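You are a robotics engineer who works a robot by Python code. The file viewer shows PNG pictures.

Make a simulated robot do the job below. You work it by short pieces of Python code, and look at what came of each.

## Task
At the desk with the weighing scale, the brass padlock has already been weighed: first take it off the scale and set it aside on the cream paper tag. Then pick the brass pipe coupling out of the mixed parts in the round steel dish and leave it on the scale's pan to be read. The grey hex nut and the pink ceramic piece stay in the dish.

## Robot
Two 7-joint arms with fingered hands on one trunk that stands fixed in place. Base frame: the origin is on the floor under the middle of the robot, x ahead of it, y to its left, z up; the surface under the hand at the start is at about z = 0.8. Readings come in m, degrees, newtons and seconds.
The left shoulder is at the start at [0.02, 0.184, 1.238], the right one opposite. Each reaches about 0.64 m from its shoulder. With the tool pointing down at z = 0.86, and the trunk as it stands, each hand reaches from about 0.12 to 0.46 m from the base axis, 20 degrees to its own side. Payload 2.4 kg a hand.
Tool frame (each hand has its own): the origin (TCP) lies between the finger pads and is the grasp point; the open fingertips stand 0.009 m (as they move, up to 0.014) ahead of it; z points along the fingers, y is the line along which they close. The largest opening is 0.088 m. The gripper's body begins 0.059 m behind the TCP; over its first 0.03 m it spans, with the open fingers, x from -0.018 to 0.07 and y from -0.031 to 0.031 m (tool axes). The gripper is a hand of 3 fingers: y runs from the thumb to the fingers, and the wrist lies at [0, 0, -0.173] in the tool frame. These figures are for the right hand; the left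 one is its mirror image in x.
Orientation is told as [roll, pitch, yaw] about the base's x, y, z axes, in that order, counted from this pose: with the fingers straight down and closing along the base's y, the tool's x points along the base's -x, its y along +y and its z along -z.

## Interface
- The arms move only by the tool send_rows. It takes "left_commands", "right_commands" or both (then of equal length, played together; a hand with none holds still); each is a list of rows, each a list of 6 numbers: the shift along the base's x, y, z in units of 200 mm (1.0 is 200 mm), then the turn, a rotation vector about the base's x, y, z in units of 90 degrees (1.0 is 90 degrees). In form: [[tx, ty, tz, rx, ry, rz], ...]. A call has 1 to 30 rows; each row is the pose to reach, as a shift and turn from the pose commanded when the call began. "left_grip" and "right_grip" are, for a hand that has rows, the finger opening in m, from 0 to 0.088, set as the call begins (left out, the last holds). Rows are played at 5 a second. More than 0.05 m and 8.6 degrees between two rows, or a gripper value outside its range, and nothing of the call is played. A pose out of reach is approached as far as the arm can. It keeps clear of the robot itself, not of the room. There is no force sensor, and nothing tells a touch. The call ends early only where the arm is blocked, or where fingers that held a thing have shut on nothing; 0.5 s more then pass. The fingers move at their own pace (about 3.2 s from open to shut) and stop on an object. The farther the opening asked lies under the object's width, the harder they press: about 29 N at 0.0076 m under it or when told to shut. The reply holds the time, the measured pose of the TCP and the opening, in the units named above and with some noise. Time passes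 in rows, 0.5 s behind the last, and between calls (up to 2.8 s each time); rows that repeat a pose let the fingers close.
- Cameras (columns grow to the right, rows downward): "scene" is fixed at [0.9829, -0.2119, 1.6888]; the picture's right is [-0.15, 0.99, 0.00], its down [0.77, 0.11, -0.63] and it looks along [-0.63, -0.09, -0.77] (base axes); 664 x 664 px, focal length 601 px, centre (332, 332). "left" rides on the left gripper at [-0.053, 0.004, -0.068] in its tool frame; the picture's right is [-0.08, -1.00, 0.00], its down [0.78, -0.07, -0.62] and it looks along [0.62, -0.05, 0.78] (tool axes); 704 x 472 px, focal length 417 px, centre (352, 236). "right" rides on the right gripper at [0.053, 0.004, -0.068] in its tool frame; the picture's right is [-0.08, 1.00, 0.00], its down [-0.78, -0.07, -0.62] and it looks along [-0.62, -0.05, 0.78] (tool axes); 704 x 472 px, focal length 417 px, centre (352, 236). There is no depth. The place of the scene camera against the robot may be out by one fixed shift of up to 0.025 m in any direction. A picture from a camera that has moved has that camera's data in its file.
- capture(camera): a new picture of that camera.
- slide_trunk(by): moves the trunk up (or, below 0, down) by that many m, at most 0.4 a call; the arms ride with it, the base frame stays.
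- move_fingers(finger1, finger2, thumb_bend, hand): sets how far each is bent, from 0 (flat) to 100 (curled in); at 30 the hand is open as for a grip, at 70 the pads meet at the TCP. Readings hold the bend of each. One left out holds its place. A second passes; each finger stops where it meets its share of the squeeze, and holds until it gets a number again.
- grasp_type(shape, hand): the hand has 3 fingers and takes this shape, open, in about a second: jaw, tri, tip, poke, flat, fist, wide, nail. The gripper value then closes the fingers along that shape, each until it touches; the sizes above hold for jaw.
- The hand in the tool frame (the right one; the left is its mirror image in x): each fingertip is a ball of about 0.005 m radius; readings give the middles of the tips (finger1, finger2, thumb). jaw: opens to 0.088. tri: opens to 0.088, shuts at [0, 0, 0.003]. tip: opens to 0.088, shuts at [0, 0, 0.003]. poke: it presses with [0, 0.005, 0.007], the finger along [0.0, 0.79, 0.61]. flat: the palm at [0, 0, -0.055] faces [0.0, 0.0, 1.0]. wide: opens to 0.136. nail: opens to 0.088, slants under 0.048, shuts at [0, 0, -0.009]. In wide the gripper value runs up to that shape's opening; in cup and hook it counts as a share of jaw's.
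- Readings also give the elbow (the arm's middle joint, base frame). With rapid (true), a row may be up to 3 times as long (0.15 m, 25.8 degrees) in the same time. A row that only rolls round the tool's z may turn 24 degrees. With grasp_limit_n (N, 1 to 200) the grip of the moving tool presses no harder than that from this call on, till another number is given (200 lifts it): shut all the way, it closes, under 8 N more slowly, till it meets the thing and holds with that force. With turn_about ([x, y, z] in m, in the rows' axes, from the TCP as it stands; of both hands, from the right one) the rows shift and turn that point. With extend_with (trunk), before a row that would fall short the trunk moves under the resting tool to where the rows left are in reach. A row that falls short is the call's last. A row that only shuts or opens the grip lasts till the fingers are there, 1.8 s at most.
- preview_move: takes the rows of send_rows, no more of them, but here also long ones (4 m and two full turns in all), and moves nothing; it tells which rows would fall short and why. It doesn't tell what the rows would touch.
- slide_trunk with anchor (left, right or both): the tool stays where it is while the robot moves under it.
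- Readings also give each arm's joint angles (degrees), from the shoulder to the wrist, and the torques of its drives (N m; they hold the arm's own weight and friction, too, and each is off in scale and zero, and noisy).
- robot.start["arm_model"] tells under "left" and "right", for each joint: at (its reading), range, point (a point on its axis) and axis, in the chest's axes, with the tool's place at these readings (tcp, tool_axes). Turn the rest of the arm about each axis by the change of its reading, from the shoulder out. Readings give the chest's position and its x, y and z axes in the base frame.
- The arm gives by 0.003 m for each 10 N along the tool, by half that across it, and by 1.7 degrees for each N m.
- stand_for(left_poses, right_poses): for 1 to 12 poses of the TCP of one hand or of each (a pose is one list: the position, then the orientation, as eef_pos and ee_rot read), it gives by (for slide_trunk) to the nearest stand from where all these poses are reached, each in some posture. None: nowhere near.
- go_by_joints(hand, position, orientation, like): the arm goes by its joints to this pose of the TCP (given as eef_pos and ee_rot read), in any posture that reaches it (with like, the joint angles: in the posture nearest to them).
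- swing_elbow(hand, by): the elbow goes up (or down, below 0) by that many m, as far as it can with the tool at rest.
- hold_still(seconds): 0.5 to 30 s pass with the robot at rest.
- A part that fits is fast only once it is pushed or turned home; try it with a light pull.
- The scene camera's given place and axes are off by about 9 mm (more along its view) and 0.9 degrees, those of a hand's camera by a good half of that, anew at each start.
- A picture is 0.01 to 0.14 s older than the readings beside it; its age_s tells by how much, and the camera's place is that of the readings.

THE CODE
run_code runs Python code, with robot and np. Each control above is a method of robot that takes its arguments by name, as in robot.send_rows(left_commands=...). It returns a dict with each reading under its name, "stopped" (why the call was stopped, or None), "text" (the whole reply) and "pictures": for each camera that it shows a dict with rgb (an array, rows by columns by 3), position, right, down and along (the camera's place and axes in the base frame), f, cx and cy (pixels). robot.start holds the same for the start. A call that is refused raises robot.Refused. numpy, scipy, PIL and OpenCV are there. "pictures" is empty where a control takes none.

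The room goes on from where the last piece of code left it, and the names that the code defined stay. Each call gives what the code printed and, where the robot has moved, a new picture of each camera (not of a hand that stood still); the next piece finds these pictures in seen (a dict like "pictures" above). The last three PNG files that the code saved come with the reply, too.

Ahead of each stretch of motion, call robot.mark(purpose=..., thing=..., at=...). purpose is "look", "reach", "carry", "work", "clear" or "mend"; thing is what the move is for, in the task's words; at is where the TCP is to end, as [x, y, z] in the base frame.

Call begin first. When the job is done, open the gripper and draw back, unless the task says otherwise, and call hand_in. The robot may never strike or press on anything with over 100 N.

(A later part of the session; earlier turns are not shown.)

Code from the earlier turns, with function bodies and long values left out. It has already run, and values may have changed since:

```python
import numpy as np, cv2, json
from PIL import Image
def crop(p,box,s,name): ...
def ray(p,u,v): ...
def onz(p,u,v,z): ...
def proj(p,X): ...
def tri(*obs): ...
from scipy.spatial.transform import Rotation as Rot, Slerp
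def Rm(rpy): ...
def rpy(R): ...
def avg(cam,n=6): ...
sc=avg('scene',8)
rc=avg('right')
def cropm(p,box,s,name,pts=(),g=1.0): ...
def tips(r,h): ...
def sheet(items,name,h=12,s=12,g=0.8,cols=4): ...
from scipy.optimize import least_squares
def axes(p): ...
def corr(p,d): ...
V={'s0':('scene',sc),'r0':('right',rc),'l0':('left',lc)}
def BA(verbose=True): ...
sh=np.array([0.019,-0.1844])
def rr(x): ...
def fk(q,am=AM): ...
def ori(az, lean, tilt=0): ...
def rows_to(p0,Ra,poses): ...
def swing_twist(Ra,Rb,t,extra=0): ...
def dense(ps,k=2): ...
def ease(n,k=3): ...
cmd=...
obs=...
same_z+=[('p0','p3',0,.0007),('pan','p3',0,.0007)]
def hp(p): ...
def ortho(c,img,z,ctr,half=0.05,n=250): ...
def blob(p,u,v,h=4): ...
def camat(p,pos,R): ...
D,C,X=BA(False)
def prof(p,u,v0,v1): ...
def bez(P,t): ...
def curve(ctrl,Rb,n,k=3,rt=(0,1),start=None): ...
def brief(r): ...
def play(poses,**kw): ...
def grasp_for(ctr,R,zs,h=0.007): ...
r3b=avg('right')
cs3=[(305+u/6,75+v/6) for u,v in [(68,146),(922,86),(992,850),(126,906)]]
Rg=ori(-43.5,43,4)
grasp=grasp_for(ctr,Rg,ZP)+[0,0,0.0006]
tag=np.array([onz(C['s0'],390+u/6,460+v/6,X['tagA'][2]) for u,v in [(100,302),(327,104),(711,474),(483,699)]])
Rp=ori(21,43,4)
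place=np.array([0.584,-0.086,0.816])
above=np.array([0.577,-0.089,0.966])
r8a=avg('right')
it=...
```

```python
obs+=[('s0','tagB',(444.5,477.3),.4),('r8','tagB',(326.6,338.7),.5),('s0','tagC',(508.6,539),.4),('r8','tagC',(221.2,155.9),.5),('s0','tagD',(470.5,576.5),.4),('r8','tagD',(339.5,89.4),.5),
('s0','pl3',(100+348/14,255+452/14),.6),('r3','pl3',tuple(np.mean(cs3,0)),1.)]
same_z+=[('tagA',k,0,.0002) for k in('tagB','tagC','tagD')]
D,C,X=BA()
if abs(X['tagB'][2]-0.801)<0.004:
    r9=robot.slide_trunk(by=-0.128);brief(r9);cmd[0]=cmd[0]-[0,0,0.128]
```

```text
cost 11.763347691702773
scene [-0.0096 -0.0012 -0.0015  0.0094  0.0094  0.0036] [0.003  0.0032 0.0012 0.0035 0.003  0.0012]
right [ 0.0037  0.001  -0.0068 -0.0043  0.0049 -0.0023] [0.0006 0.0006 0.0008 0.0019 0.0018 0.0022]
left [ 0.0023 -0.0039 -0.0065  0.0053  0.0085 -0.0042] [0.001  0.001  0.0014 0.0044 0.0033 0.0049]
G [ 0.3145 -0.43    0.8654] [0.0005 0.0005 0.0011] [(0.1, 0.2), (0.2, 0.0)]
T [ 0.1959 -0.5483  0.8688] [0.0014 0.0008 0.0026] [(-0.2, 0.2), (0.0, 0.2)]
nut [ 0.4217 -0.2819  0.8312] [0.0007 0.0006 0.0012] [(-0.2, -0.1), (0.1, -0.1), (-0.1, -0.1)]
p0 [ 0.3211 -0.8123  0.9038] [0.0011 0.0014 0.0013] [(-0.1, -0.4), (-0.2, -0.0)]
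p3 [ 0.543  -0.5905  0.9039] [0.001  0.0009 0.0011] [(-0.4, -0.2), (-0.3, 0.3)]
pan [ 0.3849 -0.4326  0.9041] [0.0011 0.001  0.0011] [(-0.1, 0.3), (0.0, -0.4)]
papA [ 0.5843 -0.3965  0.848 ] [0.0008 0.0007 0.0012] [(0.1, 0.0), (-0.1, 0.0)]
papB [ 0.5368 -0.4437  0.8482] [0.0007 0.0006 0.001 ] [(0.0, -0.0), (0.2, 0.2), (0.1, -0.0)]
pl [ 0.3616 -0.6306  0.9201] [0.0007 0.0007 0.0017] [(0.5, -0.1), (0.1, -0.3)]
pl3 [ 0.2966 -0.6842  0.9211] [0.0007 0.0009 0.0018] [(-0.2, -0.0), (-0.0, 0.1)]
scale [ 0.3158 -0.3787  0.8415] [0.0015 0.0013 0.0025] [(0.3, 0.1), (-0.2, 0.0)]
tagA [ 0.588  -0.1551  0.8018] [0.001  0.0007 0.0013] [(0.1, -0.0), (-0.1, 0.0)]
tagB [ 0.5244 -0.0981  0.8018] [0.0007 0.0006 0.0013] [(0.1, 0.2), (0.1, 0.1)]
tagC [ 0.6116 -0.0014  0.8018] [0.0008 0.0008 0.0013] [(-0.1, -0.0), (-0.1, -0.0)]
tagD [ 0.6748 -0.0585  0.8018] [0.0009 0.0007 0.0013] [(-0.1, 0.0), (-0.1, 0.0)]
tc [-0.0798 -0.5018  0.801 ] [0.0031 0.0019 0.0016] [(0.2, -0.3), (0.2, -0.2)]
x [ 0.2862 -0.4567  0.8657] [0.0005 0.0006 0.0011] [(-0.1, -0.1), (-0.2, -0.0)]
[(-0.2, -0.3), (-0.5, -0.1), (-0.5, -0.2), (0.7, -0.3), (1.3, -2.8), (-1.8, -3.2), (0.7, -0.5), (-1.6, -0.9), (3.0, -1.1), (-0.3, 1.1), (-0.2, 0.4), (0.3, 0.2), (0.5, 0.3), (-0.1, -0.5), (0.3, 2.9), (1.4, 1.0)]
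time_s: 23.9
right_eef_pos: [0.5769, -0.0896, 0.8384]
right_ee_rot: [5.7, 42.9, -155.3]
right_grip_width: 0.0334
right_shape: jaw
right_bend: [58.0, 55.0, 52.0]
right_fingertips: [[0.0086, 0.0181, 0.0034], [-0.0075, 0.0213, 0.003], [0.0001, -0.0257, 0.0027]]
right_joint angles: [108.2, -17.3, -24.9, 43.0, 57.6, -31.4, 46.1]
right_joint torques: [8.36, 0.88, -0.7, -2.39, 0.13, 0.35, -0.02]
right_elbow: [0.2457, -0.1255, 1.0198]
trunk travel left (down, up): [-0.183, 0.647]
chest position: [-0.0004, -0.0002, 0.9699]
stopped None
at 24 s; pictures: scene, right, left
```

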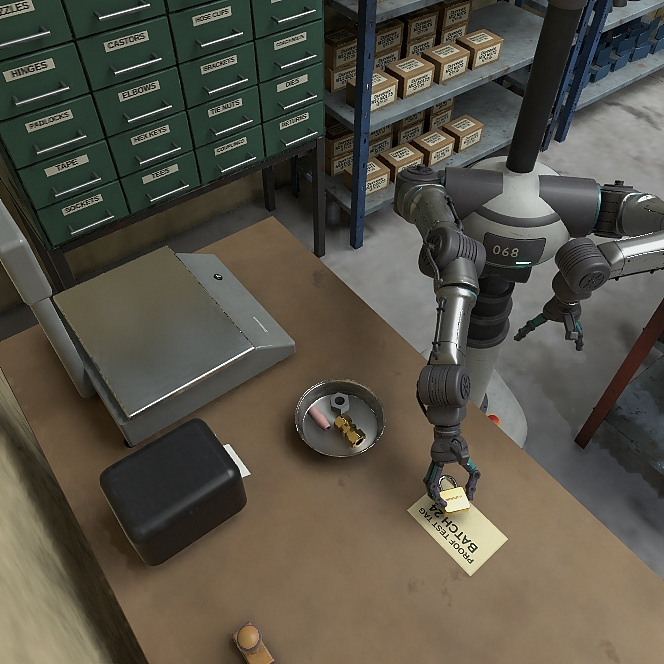

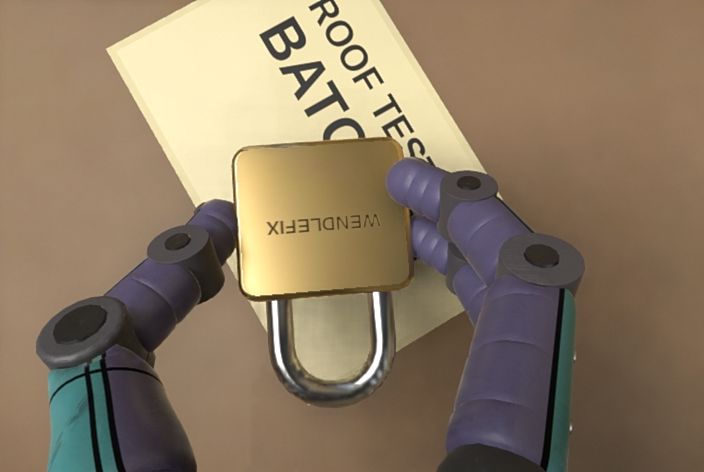

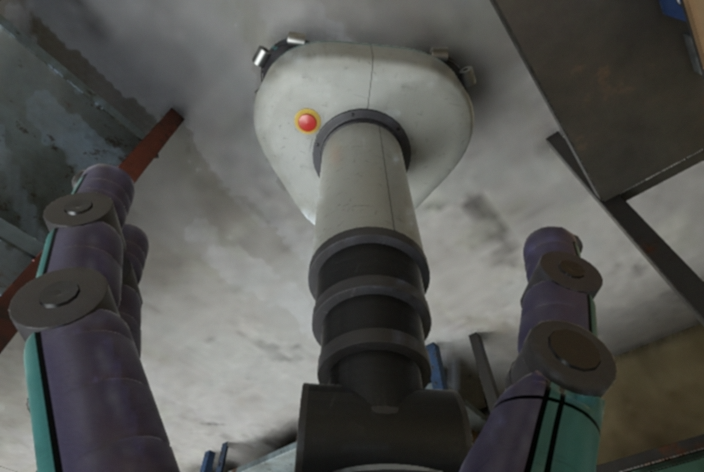

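```python
r9a=avg('right');V['r9']=('right',r9a);c9=corr(r9a,D['right'])
print(proj(c9,X['tagC']),tri((c9,106.2,48.8),(C['r8'],221.2,155.9),(C['s0'],508.6,539)))
place=np.array([0.585,-0.086,0.8158]);print(np.linalg.norm(place-0.173*Rp[:,2]-np.r_[sh,0.9697]))
robot.mark(purpose='carry',thing='brass padlock',at=[float(x) for x in place])
r10=play(curve([place+[0,0,0.014],place],Rp,8,4))
```

```text
[102.7189  52.2151] (array([ 0.612 , -0.0018,  0.8023]), [0.0009604878434159201, 0.0006039515142425057, 0.0004784470741230031])
0.4580771107631642
time_s: 26.0
right_eef_pos: [0.5843, -0.0882, 0.8157]
right_ee_rot: [5.7, 42.9, -155.3]
right_grip_width: 0.0339
right_shape: jaw
right_bend: [59.0, 56.0, 52.0]
right_fingertips: [[0.0086, 0.0181, 0.0034], [-0.0075, 0.0198, 0.0027], [0.0001, -0.0257, 0.0027]]
right_joint angles: [100.8, -16.1, -28.2, 33.3, 55.2, -32.1, 51.4]
right_joint torques: [8.58, 0.21, -0.6, -1.84, 0.07, 0.19, 0.02]
right_elbow: [0.2504, -0.1299, 0.9913]
right joints allow a turn about the tool's z of: [120.0, -250.0]
trunk travel left (down, up): [-0.183, 0.647]
chest position: [-0.0005, -0.0002, 0.9699]
stopped None
cmd [ 0.585  -0.086   0.8158] [   5.4616   42.87   -155.2782]
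at 26 s; pictures: scene, right
```

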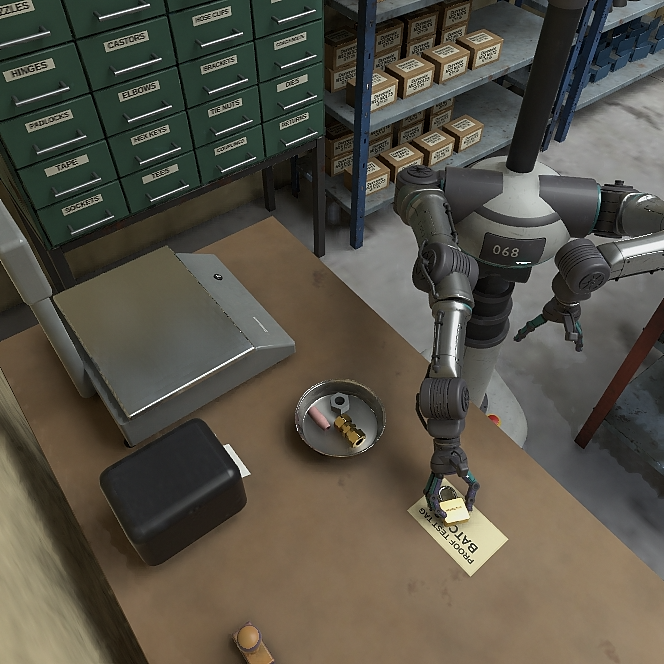

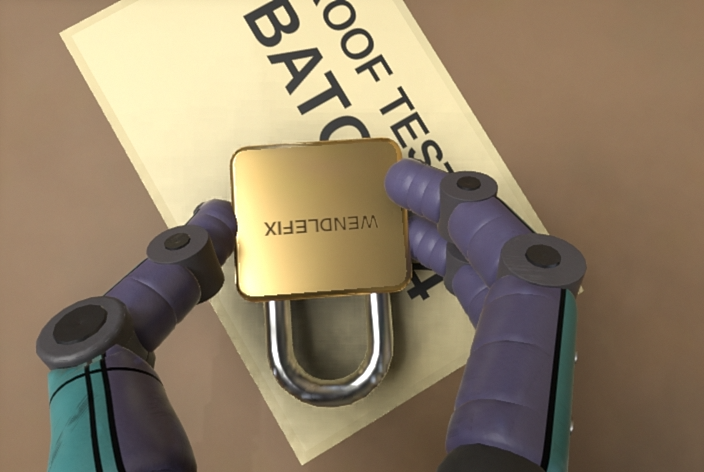

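```python
s=C['s0'];r=C['r0'];sn=avg('scene',8)
flS=[(280+u/8,365+v/8) for u,v in [(190,435),(232,345),(320,270),(380,243),(600,258),(700,320),(750,380),(778,480)]]
flR=[(300+u/6,205+v/6) for u,v in [(158,300),(180,445),(270,530),(400,583),(480,588),(800,425),(828,330)]]
def rr2(x): return [np.linalg.norm(onz(c,*q,x[2])[:2]-x[:2])-x[3] for c,qs in((s,flS),(r,flR)) for q in qs]
fl=least_squares(rr2,[0.46,-0.27,0.81,0.06]);print('floor',fl.x,fl.fun)
rim=least_squares(rr,[0.46,-0.27,0.83,0.07]).x;print('rim',rim)
cropm(sn,(300,385,380,460),13,'a.png',g=0.75)
cropm(sc,(300,385,380,460),13,'b.png',g=0.75)
cropm(rc,(325,222,435,317),10,'c.png',g=0.9)
```

```text
floor [ 0.4593 -0.2761  0.8141  0.063 ] [-0.0008 -0.0003  0.0001  0.0008 -0.0006 -0.0003  0.0003 -0.0002  0.0007
  0.0001 -0.0008  0.0005  0.0001 -0.      0.0003]
rim [ 0.4602 -0.2764  0.8425  0.0743]
at 26 s; pictures: a.png, b.png, c.png
```

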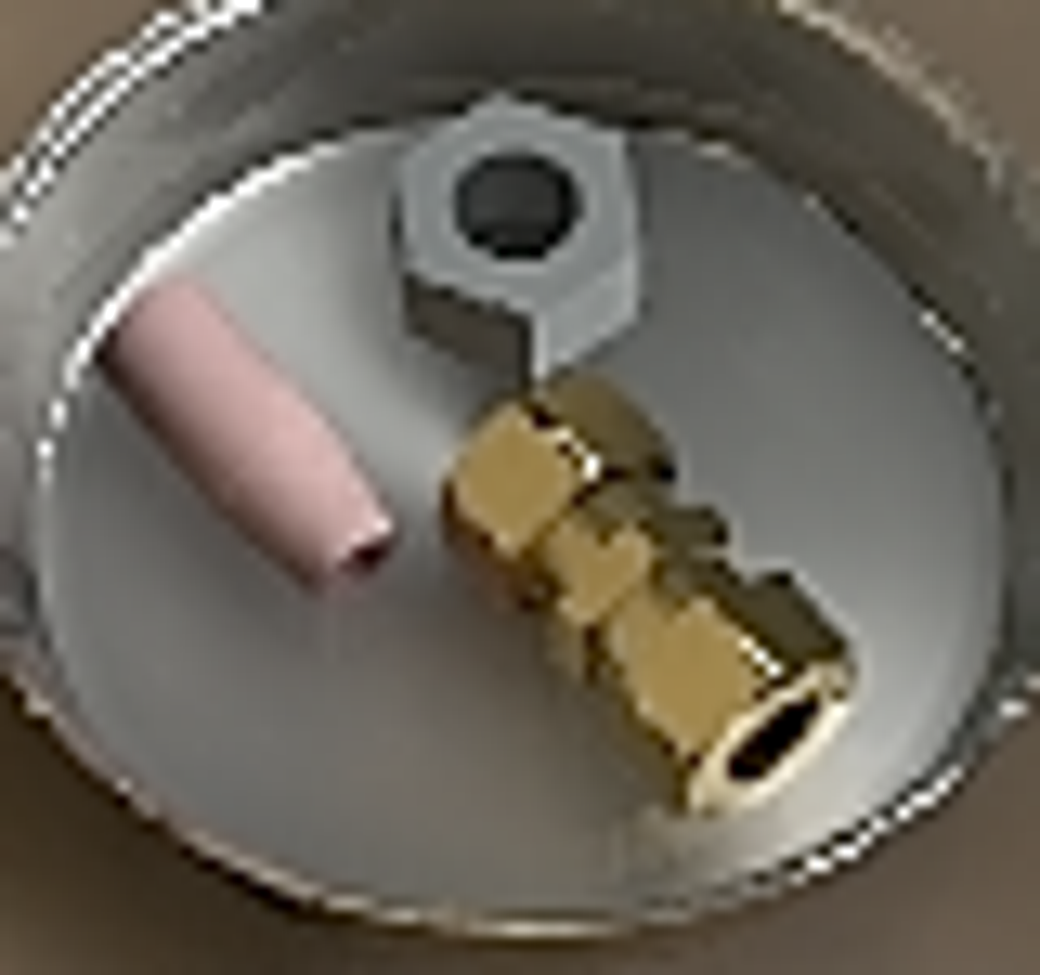

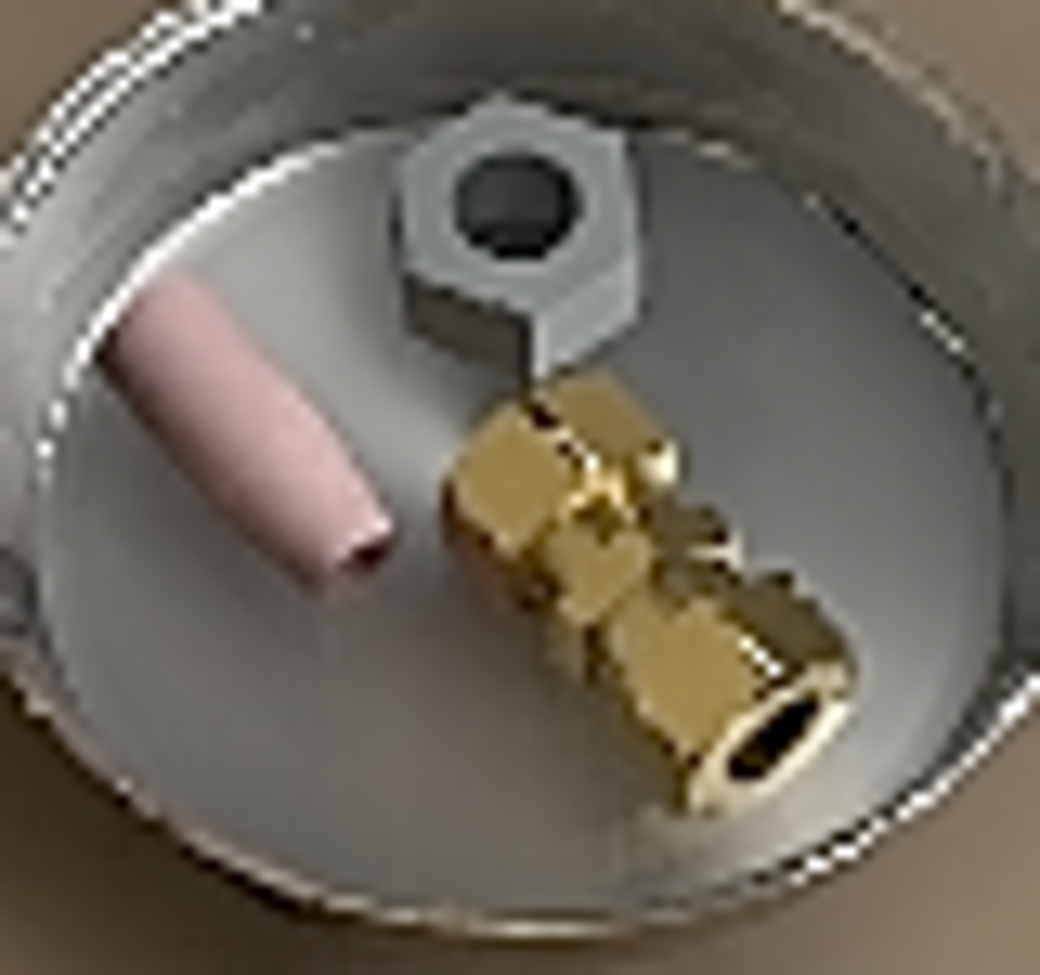

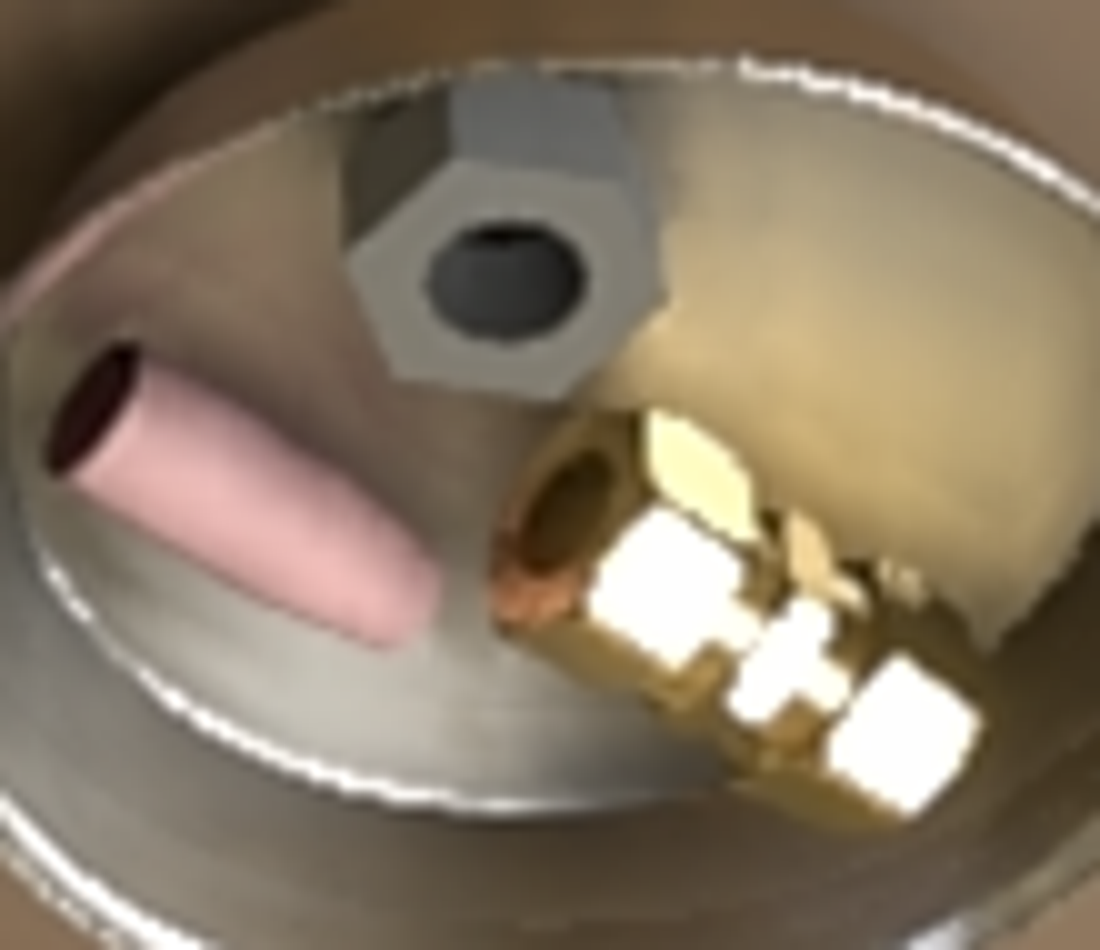

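```python
Sx=lambda u,v:(300+u/13,385+v/13); Rx=lambda u,v:(325+u/10,222+v/10)
f1=tri((s,*Sx(518,478)),(r,*Rx(667,587)));f2=tri((s,*Sx(702,683)),(r,*Rx(905,735)));fm=tri((s,*Sx(606,577)),(r,*Rx(783,660)))
print(f1,fm,f2)
zc=(0.8145+(f1[0][2]+f2[0][2])/2)/2
e1=onz(r,*Rx(568,508),zc);e2=onz(s,*Sx(773,738),zc);print(e1,e2,np.linalg.norm(e2-e1),(e1+e2)/2)
for d in (e2-e1,f2[0]-f1[0]): print(np.degrees(np.arctan2(d[1],d[0])))
cc=(e1+e2)/2;ax=(e2-e1)/np.linalg.norm(e2-e1);ay=np.cross([0,0,1],ax)
for k,p in [('pink tip',onz(s,*Sx(362,556),0.822)),('pink end',onz(r,*Rx(95,410),0.822)),('nut',X['nut']),('dish',fl.x[:3])]: print(k,p,(p-cc)@ax,(p-cc)@ay)
```

```text
(array([ 0.4649, -0.2711,  0.8349]), [0.004744375499751033, 0.004744375499751054]) (array([ 0.4774, -0.2583,  0.8348]), [0.004694182260212586, 0.004694182260212686]) (array([ 0.4907, -0.2446,  0.8348]), [0.0047459831022982945, 0.004745983102298317])
[ 0.4615 -0.2765  0.8247] [ 0.4919 -0.24    0.8247] 0.0476157651458844 [ 0.4767 -0.2583  0.8247]
50.20884843080886
45.77430837467496
pink tip [ 0.4716 -0.2949  0.822 ] -0.03143642055872595 -0.019540026765812433
pink end [ 0.445  -0.3279  0.822 ] -0.07379186516218122 -0.020226802088973473
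nut [ 0.4217 -0.2819  0.8312] -0.05337910440956108 0.027104815011586677
dish [ 0.4593 -0.2761  0.8141] -0.02484482261471831 0.0019428028447954853
at 26 s; pictures: none, as the robot has not moved
```

```python
f1=tri((s,*Sx(602,423)),(r,*Rx(667,587)));f2=tri((s,*Sx(782,625)),(r,*Rx(905,735)));print(f1,f2)
for zc in (0.827,0.828,0.829):
    e1=onz(r,*Rx(568,508),zc);e2=onz(s,*Sx(773,738),zc);d=e2-e1;print(e1,e2,np.linalg.norm(d),(e1+e2)/2,np.degrees(np.arctan2(d[1],d[0])))
zc=0.828;e1=onz(r,*Rx(568,508),zc);e2=onz(s,*Sx(773,738),zc);cc=(e1+e2)/2
for ln in (10,15,20,25):
    Rc=ori(46,ln);g=cc-0.003*Rc[:,2];print(ln,np.linalg.norm(g-0.173*Rc[:,2]-np.r_[sh,0.9697]),np.linalg.norm(g-0.233*Rc[:,2]-np.r_[sh,0.9697]), 'pan radius',0.455+0.176*np.sin(np.radians(ln)))
```

```text
(array([ 0.459 , -0.2663,  0.8404]), [0.00034967301551207014, 0.00034967301551207356]) (array([ 0.4847, -0.2404,  0.84  ]), [0.00018134868532640078, 0.00018134868532639883])
[ 0.4592 -0.2766  0.827 ] [ 0.4933 -0.2399  0.827 ] 0.05003740845564072 [ 0.4763 -0.2583  0.827 ] 47.166368320391136
[ 0.4583 -0.2766  0.828 ] [ 0.4938 -0.2399  0.828 ] 0.05112030718498767 [ 0.4761 -0.2583  0.828 ] 45.94695596578744
[ 0.4573 -0.2767  0.829 ] [ 0.4944 -0.2399  0.829 ] 0.05222539494464786 [ 0.4759 -0.2583  0.829 ] 44.77863821175227
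10 0.4473625707115019 0.4501095986276782 pan radius 0.4855620792693798
15 0.4394873461389732 0.4395833833662494 pan radius 0.5005521519380437
20 0.43210526559551427 0.4296579082194366 pan radius 0.5151955452253177
25 0.4252995849818667 0.42045381882379057 pan radius 0.5293808140663632
at 26 s; pictures: none, as the robot has not moved
```

```python
Rc=ori(46,20);gc=cc-Rc@[0,-0.0005,0.003];hv=gc-0.05*Rc[:,2]
robot.mark(purpose='clear',thing='brass padlock',at=[float(x) for x in place])
r11=robot.send_rows(right_commands=[[0,0,0,0,0,0]],right_grip=0.051);print(r11['right_grip_width'],r11['right_fingertips'],r11['stopped'])
assert r11['right_grip_width']>0.048
robot.mark(purpose='reach',thing='brass pipe coupling',at=[float(x) for x in gc])
ps=curve([place+[-0.005,0,0.075],place+[-0.03,-0.03,0.085],hv+[0.01,0.02,0.025],hv],Rc,18,4,rt=(0.1,1))
print(np.array([p for p,R in ps]))
r12=play(ps)
```

```text
0.0518 [[0.0075, 0.031, 0.0037], [-0.0081, 0.0292, 0.0035], [0.0, -0.0318, 0.0028]] None
[[ 0.5847 -0.086   0.8203]
 [ 0.5838 -0.0864  0.8292]
 [ 0.5816 -0.0881  0.8424]
 [ 0.5767 -0.0934  0.8587]
 [ 0.5693 -0.1029  0.8719]
 [ 0.5603 -0.1154  0.881 ]
 [ 0.5508 -0.1294  0.887 ]
 [ 0.5412 -0.144   0.8909]
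 [ 0.5316 -0.159   0.8933]
 [ 0.522  -0.1741  0.8946]
 [ 0.5125 -0.1893  0.8951]
 [ 0.5031 -0.2046  0.8948]
 [ 0.4938 -0.2199  0.8937]
 [ 0.4847 -0.2352  0.8917]
 [ 0.4757 -0.2504  0.8885]
 [ 0.4693 -0.2616  0.8847]
 [ 0.4654 -0.2686  0.8807]
 [ 0.4638 -0.2716  0.8778]]
time_s: 31.5
right_eef_pos: [0.4614, -0.2722, 0.8774]
right_ee_rot: [-0.2, 20.2, -134.1]
right_grip_width: 0.0515
right_shape: jaw
right_bend: [47.0, 47.0, 46.0]
right_fingertips: [[0.0075, 0.031, 0.0037], [-0.0081, 0.0292, 0.0035], [0.0, -0.0305, 0.0031]]
right_joint angles: [125.6, 5.6, -28.3, 58.3, 42.2, -66.9, 7.7]
right_joint torques: [7.02, -0.75, -0.55, -2.05, 0.1, 0.07, 0.0]
right_elbow: [0.2249, -0.2201, 1.0899]
right joints allow a turn about the tool's z of: [170.0, -220.0]
trunk travel left (down, up): [-0.183, 0.647]
chest position: [0.0002, 0.001, 0.9693]
stopped None
cmd [ 0.4638 -0.2716  0.8778] [   0.   20. -134.]
at 32 s; pictures: scene, right
```

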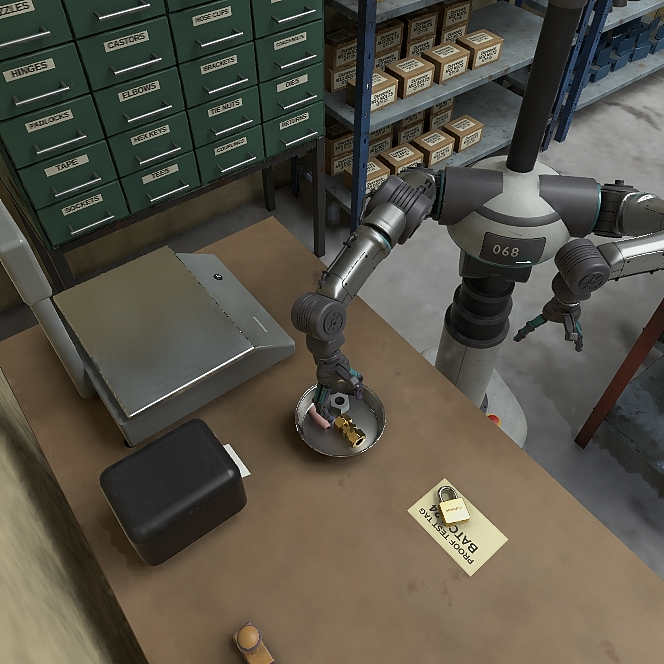

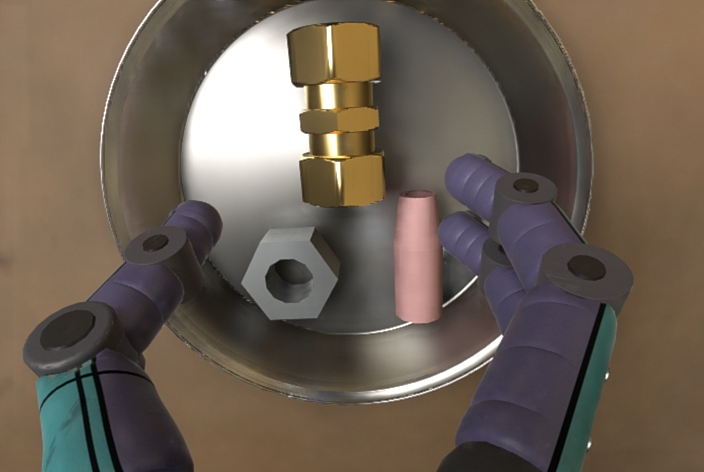

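```python
r12a=avg('right');c12=corr(r12a,D['right']);s12=avg('scene')
def hexpts(c,az,ss=(-0.0255,-0.0125,0.0125,0.0255),R=0.0153):
    a=np.array([np.cos(np.radians(az)),np.sin(np.radians(az)),0]);b=np.cross([0,0,1],a)
    return [c+a*t+R*(np.sin(f)*b+np.cos(f)*np.array([0,0,1])) for t in ss for f in np.radians([-60,0,60])]
cropm(r12a,(260,5,425,225),5,'a.png',[proj(c12,x) for x in hexpts(cc,46)+hexpts(cc,46,(0,))],g=0.8)
cropm(s12,(390,460,530,590),6,'b.png')
print(proj(c12,X['nut']))
print([onz(c12,*q,0.8355) for q in [(300,121),(379,118)]],cc)
a=onz(c12,334,55,0.8355);b=onz(c12,342,180,0.8355);print(a,b,np.degrees(np.arctan2(*(a-b)[1::-1])))
```

```text
[289.5381 286.863 ]
[array([ 0.4689, -0.2489,  0.8355]), array([ 0.4854, -0.2661,  0.8355])] [ 0.4761 -0.2583  0.828 ]
[ 0.4897 -0.2446  0.8355] [ 0.4639 -0.2702  0.8355] 44.80743934996726
at 32 s; pictures: a.png, b.png
```

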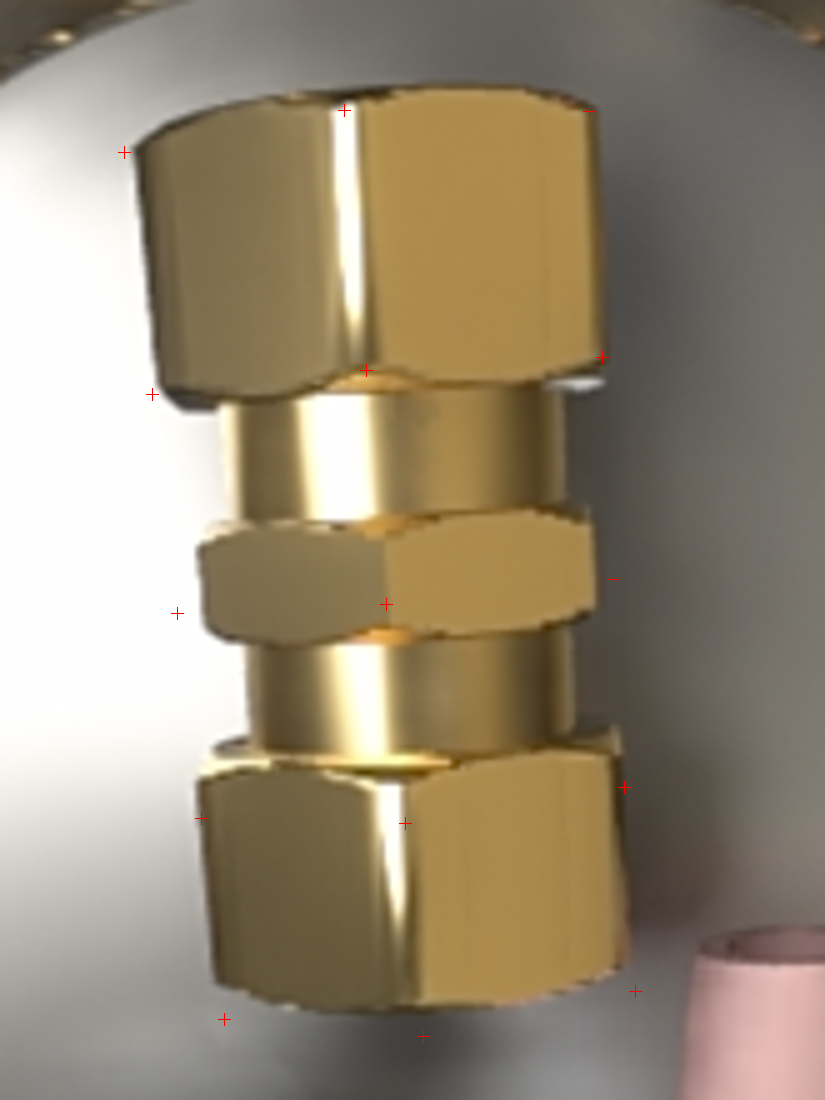

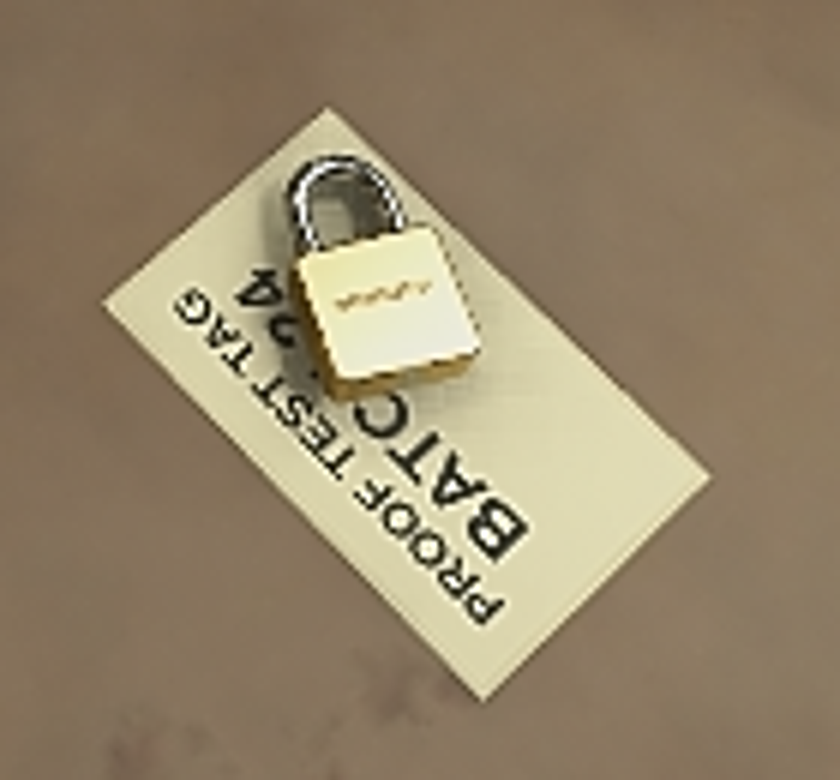

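```python
def cmd_err(rd):
    pv=robot.preview_move(right_commands=[[0,0,0,0,0,0]]);k=[k for k in pv if 'fingertips' in k][0]
    return (np.array(pv[k])-(cmd[0]+np.array(rd['right_fingertips'])@cmd[1].T)).mean(0)
e=cmd_err(r12);print(e);cmd[0]=cmd[0]+e
cc=np.array([0.4769,-0.2575,0.828]);Rc=ori(45,20);gc=cc-[0,0,0.001]-Rc@[0,-0.0005,0.003]
robot.mark(purpose='reach',thing='brass pipe coupling',at=[float(x) for x in gc])
r13=play(curve([gc],Rc,9,3),right_grip=0.045);print(tips(r13,'right'))
```

```text
[-0.001  -0.0005  0.0002]
time_s: 33.6
right_eef_pos: [0.4763, -0.2598, 0.8291]
right_ee_rot: [0.3, 19.9, -135.0]
right_grip_width: 0.0444
right_shape: jaw
right_bend: [50.0, 50.0, 50.0]
right_fingertips: [[0.0084, 0.0285, 0.0026], [-0.0074, 0.0279, 0.0032], [-0.0002, -0.0277, 0.0027]]
right_joint angles: [118.2, 4.7, -25.5, 56.4, 43.9, -60.4, 8.8]
right_joint torques: [7.59, -0.91, -0.49, -1.64, 0.09, 0.05, -0.01]
right_elbow: [0.2404, -0.2136, 1.0616]
right joints allow a turn about the tool's z of: [170.0, -210.0]
trunk travel left (down, up): [-0.183, 0.647]
chest position: [0.0002, 0.001, 0.9693]
stopped None
cmd [ 0.4765 -0.2586  0.8298] [   0.   20. -135.]
[[ 0.5026 -0.2738  0.8297]
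 [ 0.4919 -0.2837  0.8237]
 [ 0.4573 -0.2397  0.8264]]
at 34 s; pictures: scene, right
```

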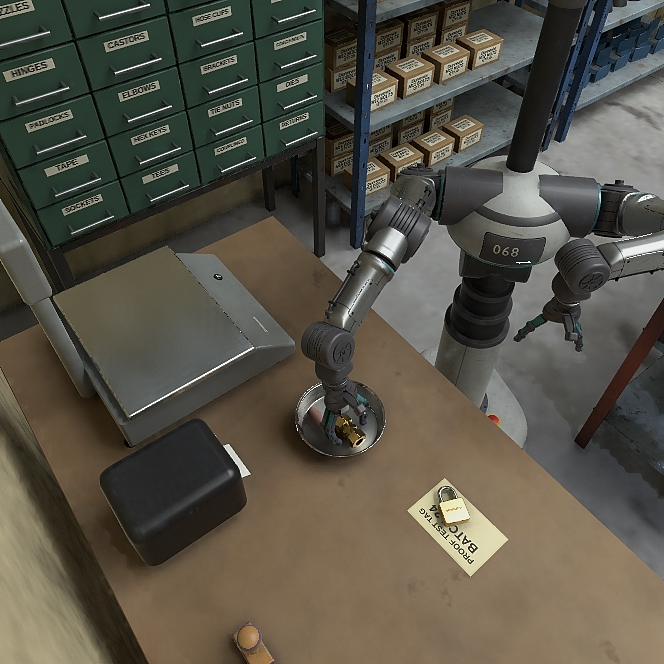

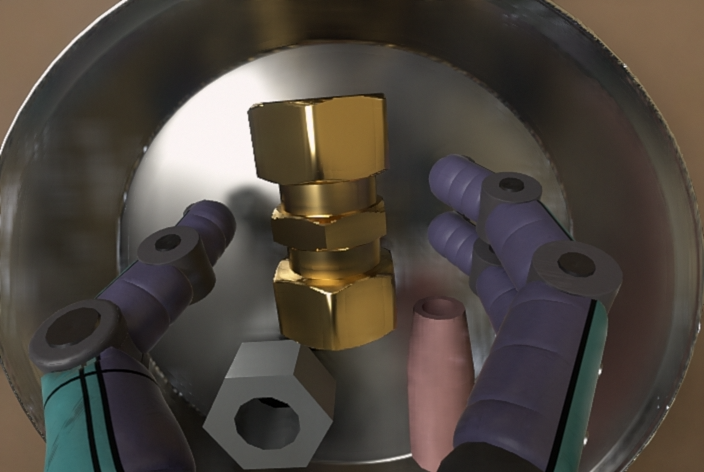

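```python
g13=avg('right',3)
r14=robot.send_rows(right_commands=[[0,0,0,0,0,0]],right_grip=0.014,grasp_limit_n=15);brief(r14);print(tips(r14,'right'))
```

```text
time_s: 34.9
right_eef_pos: [0.4763, -0.2598, 0.8292]
right_ee_rot: [0.3, 19.9, -135.0]
right_grip_width: 0.021
right_shape: jaw
right_bend: [62.0, 62.0, 61.0]
right_fingertips: [[0.0078, 0.0153, 0.003], [-0.0082, 0.0156, 0.0027], [-0.0004, -0.0142, 0.002]]
right_joint angles: [118.3, 4.7, -25.5, 56.5, 43.9, -60.4, 8.7]
right_joint torques: [7.94, -0.38, -0.66, -1.78, 0.04, 0.05, 0.0]
right_elbow: [0.2404, -0.2136, 1.0616]
right joints allow a turn about the tool's z of: [170.0, -210.0]
trunk travel left (down, up): [-0.183, 0.647]
chest position: [0.0002, 0.001, 0.9693]
stopped None
[[ 0.493  -0.2647  0.8291]
 [ 0.4825 -0.2757  0.8239]
 [ 0.4665 -0.2495  0.8271]]
at 35 s; pictures: scene, right
```

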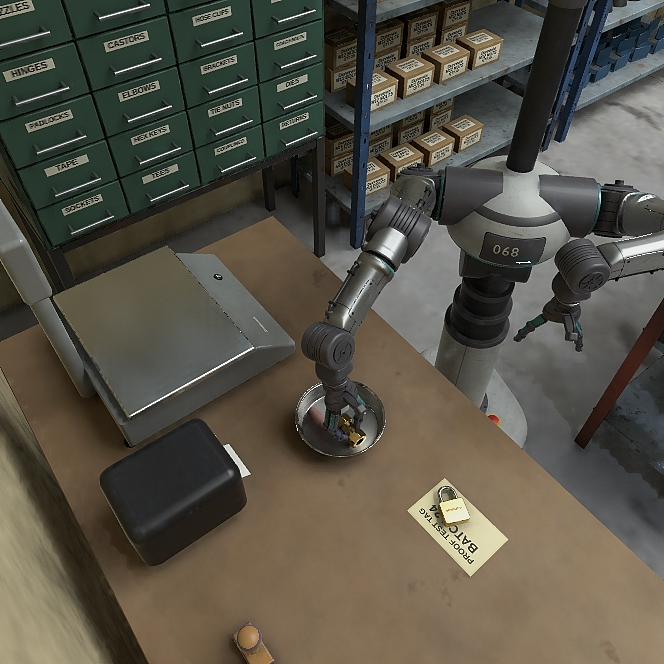

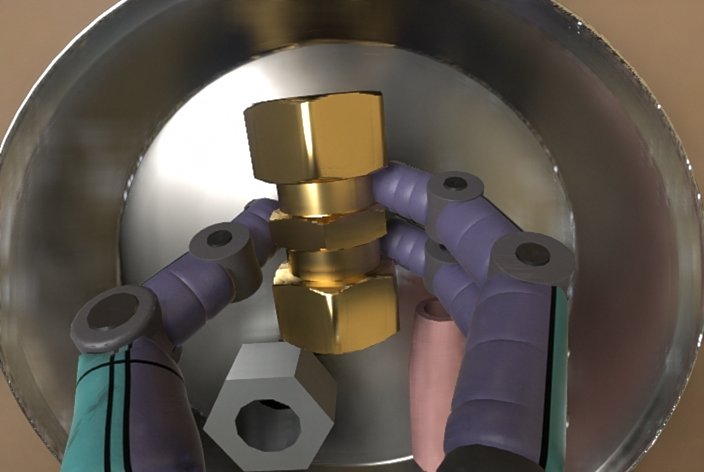

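```python
g14=avg('right',3)
a=np.radians(-52.7);pp=np.r_[sh+[0.0005,0]+0.515*np.array([np.cos(a),np.sin(a)]),0.921];print(pp)
robot.mark(purpose='carry',thing='brass pipe coupling',at=[float(x) for x in pp])
r15=robot.slide_trunk(by=0.12);brief(r15);cmd[0]=cmd[0]+[0,0,0.12]
```

```text
[ 0.3316 -0.5941  0.921 ]
time_s: 37.0
right_eef_pos: [0.4771, -0.2585, 0.9485]
right_ee_rot: [0.2, 19.9, -135.0]
right_grip_width: 0.0204
right_shape: jaw
right_bend: [62.0, 62.0, 61.0]
right_fingertips: [[0.0078, 0.0153, 0.003], [-0.0082, 0.0156, 0.0027], [-0.0004, -0.0142, 0.002]]
right_joint angles: [117.9, 4.5, -26.3, 55.8, 44.6, -61.1, 8.7]
right_joint torques: [8.44, -1.18, -0.82, -2.24, 0.09, -0.05, 0.05]
right_elbow: [0.2413, -0.2159, 1.1802]
trunk travel left (down, up): [-0.303, 0.527]
chest position: [0.0009, -0.001, 1.089]
stopped None
at 37 s; pictures: scene, right, left
```

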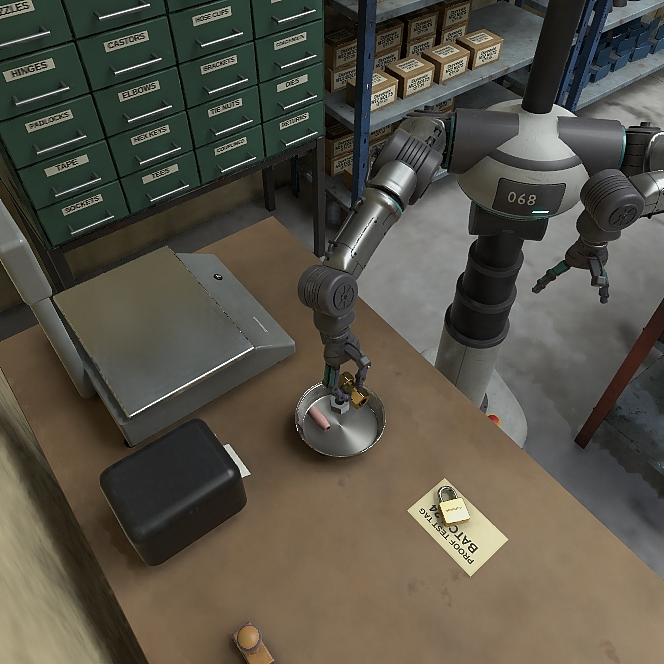

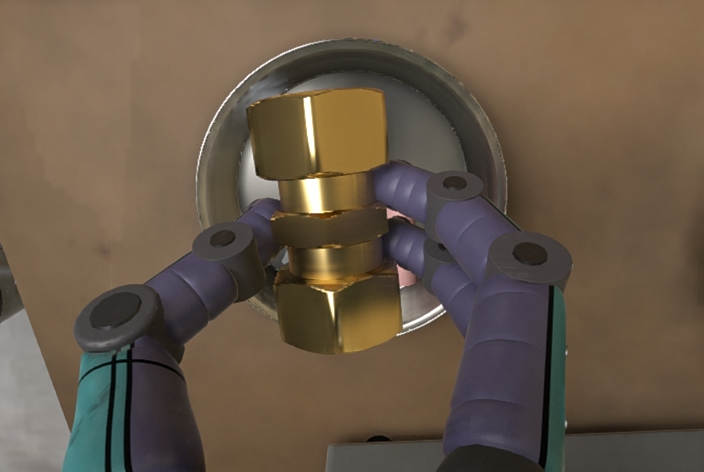

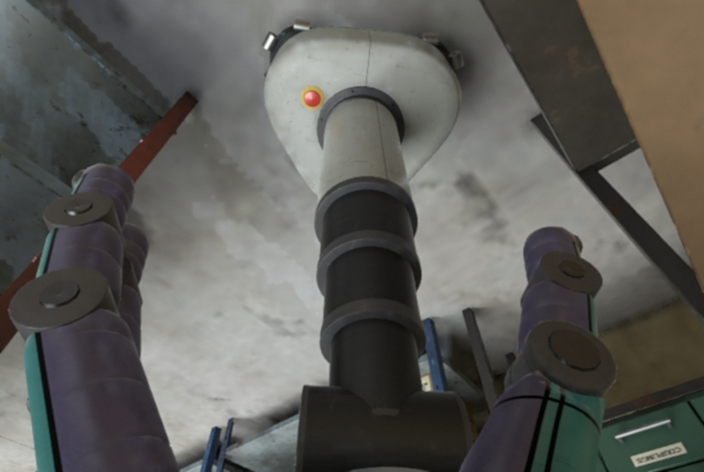

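```python
g15=avg('right',3)
e=cmd_err(r15);print(e);cmd[0]=cmd[0]+e
Rq=ori(-46,20);pp[2]=0.921
print(np.linalg.norm(pp-0.173*Rq[:,2]-np.array([0.0205,-0.185,1.089])))
u=pp-cmd[0];u[2]=0;u/=np.linalg.norm(u)
top=pp+[0,0,0.031]
seg=[cmd[0]+(top-0.05*u-cmd[0])*t for t in np.linspace(0,1,100)]+[bez([top-0.05*u,top,pp+[0,0,0.005]],t) for t in np.linspace(0,1,100)[1:]]+[pp]
seg=np.array(seg);L=np.r_[0,np.cumsum(np.linalg.norm(np.diff(seg,axis=0),axis=1))]
tail=[0.018,0.014,0.011,0.008,0.006,0.004,0.003,0.002,0.001]
w=np.minimum(1,np.arange(1,20)/5);dist=np.cumsum(np.r_[w/w.sum()*(L[-1]-sum(tail)),tail])
sl=Slerp([0,1],Rot.from_matrix([cmd[1],Rq]))
ps=[(np.array([np.interp(d,L,seg[:,i]) for i in range(3)]),sl(min(1,d/(L[-1]-0.012))).as_matrix()) for d in dist]
robot.mark(purpose='carry',thing='brass pipe coupling',at=[float(x) for x in pp])
r16=play(ps)
```

```text
[-0.0002  0.0004  0.    ]
0.45524285812441856
time_s: 42.8
right_eef_pos: [0.3321, -0.595, 0.9202]
right_ee_rot: [0.2, 20.1, 134.2]
right_grip_width: 0.0204
right_shape: jaw
right_bend: [62.0, 62.0, 61.0]
right_fingertips: [[0.0078, 0.0153, 0.003], [-0.0079, 0.014, 0.0038], [-0.0004, -0.0142, 0.002]]
right_joint angles: [104.6, 41.7, -53.5, 32.9, 51.6, -57.9, 67.6]
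right_joint torques: [5.73, -1.4, -0.9, -1.49, 0.03, 0.15, 0.01]
right_elbow: [0.1832, -0.3583, 1.1188]
right joints allow a turn about the tool's z of: [100.0, -250.0]
trunk travel left (down, up): [-0.303, 0.527]
chest position: [0.0008, -0.001, 1.0893]
stopped None
cmd [ 0.3316 -0.5941  0.921 ] [  0.  20. 134.]
at 43 s; pictures: scene, right
```

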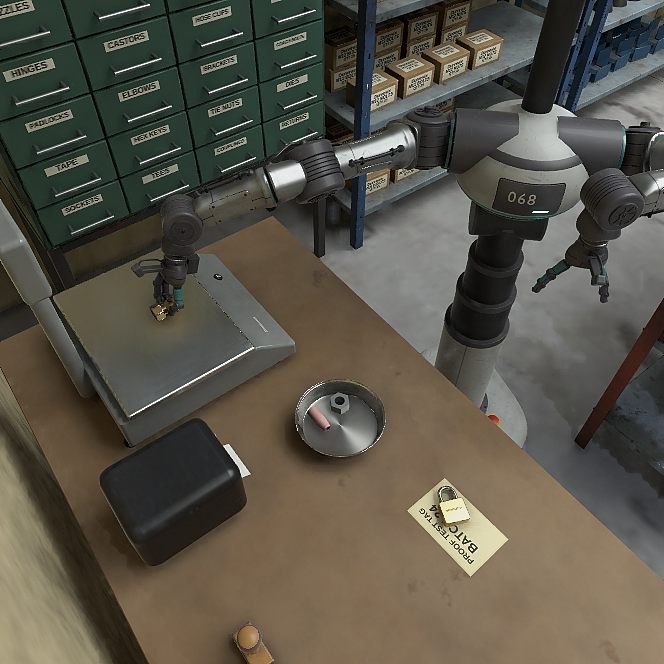

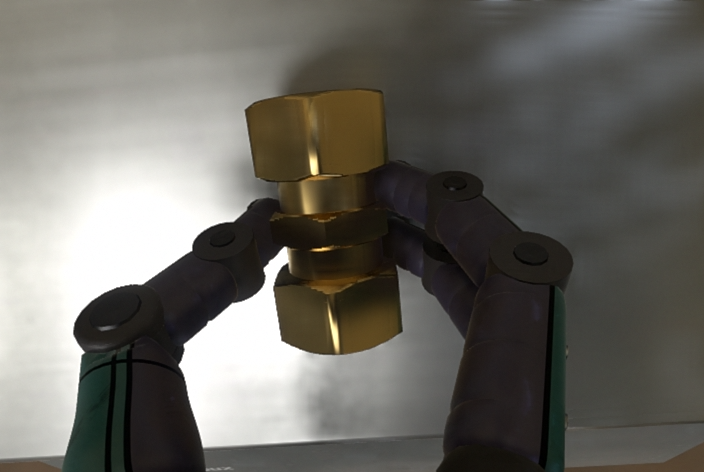

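```python
away=pp+np.array([-0.06,0.085,0.12])
robot.mark(purpose='clear',thing='brass pipe coupling',at=[float(x) for x in away])
r17=robot.send_rows(right_commands=[[0,0,0,0,0,0]],right_grip=0.048);brief(r17)
```

```text
time_s: 44.2
right_eef_pos: [0.3319, -0.595, 0.9201]
right_ee_rot: [0.2, 20.1, 134.2]
right_grip_width: 0.0473
right_shape: jaw
right_bend: [48.0, 48.0, 49.0]
right_fingertips: [[0.0088, 0.0301, 0.0037], [-0.0083, 0.0291, 0.0027], [0.0007, -0.0291, 0.0028]]
right_joint angles: [104.6, 41.7, -53.5, 33.0, 51.6, -57.9, 67.6]
right_joint torques: [5.41, -1.58, -0.91, -1.61, 0.01, 0.1, 0.02]
right_elbow: [0.1832, -0.3583, 1.1188]
right joints allow a turn about the tool's z of: [100.0, -250.0]
trunk travel left (down, up): [-0.303, 0.527]
chest position: [0.0008, -0.0011, 1.0892]
stopped None
at 44 s; pictures: scene, right
```

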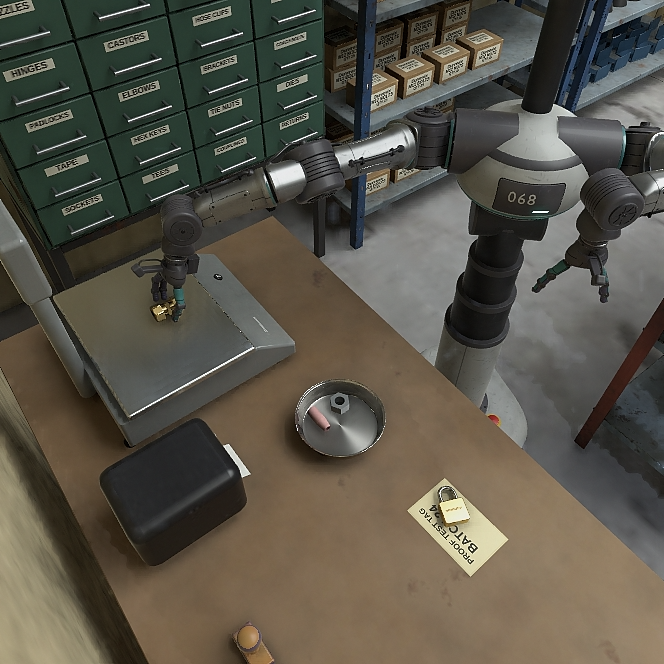

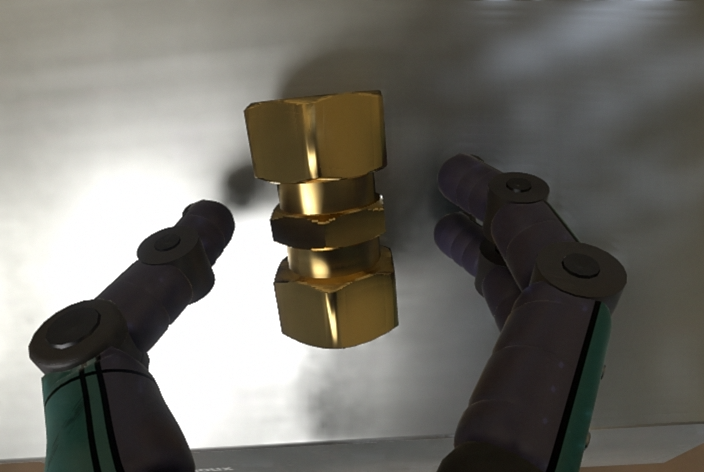

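```python
s17=avg('scene',4)
robot.mark(purpose='clear',thing='brass pipe coupling',at=[float(x) for x in away])
r18=play(curve([pp+[-0.005,0.006,0.06],away],Rq,11,3),right_grip=0.088)
s18=avg('scene')
sheet([('released',s17,(164,311)),('now',s18,(164,311)),('start',sc,(340,418)),('now',s18,(340,418)),('start',sc,(457,526)),('now',s18,(457,526))],'a.png',h=55,s=4,cols=2)
Image.fromarray(np.abs(s18['rgb']-sc['rgb']).clip(0,85).astype(np.uint8)*3).save('b.png')
```

```text
time_s: 46.8
right_eef_pos: [0.2704, -0.5101, 1.0408]
right_ee_rot: [0.0, 19.7, 134.1]
right_grip_width: 0.0879
right_shape: jaw
right_bend: [30.0, 30.0, 25.0]
right_fingertips: [[0.0081, 0.0489, 0.0029], [-0.0079, 0.0492, 0.0035], [0.0002, -0.0493, 0.0025]]
right_joint angles: [139.7, 12.1, -69.5, 86.8, 48.9, -54.4, 50.4]
right_joint torques: [4.76, -3.06, -1.33, -1.76, 0.05, 0.07, 0.02]
right_elbow: [0.1763, -0.2606, 1.2577]
right joints allow a turn about the tool's z of: [130.0, -270.0]
trunk travel left (down, up): [-0.303, 0.527]
chest position: [-0.0003, 0.0007, 1.0883]
stopped None
cmd [ 0.2716 -0.5091  1.041 ] [  0.  20. 134.]
at 47 s; pictures: scene, right, a.png, b.png
```

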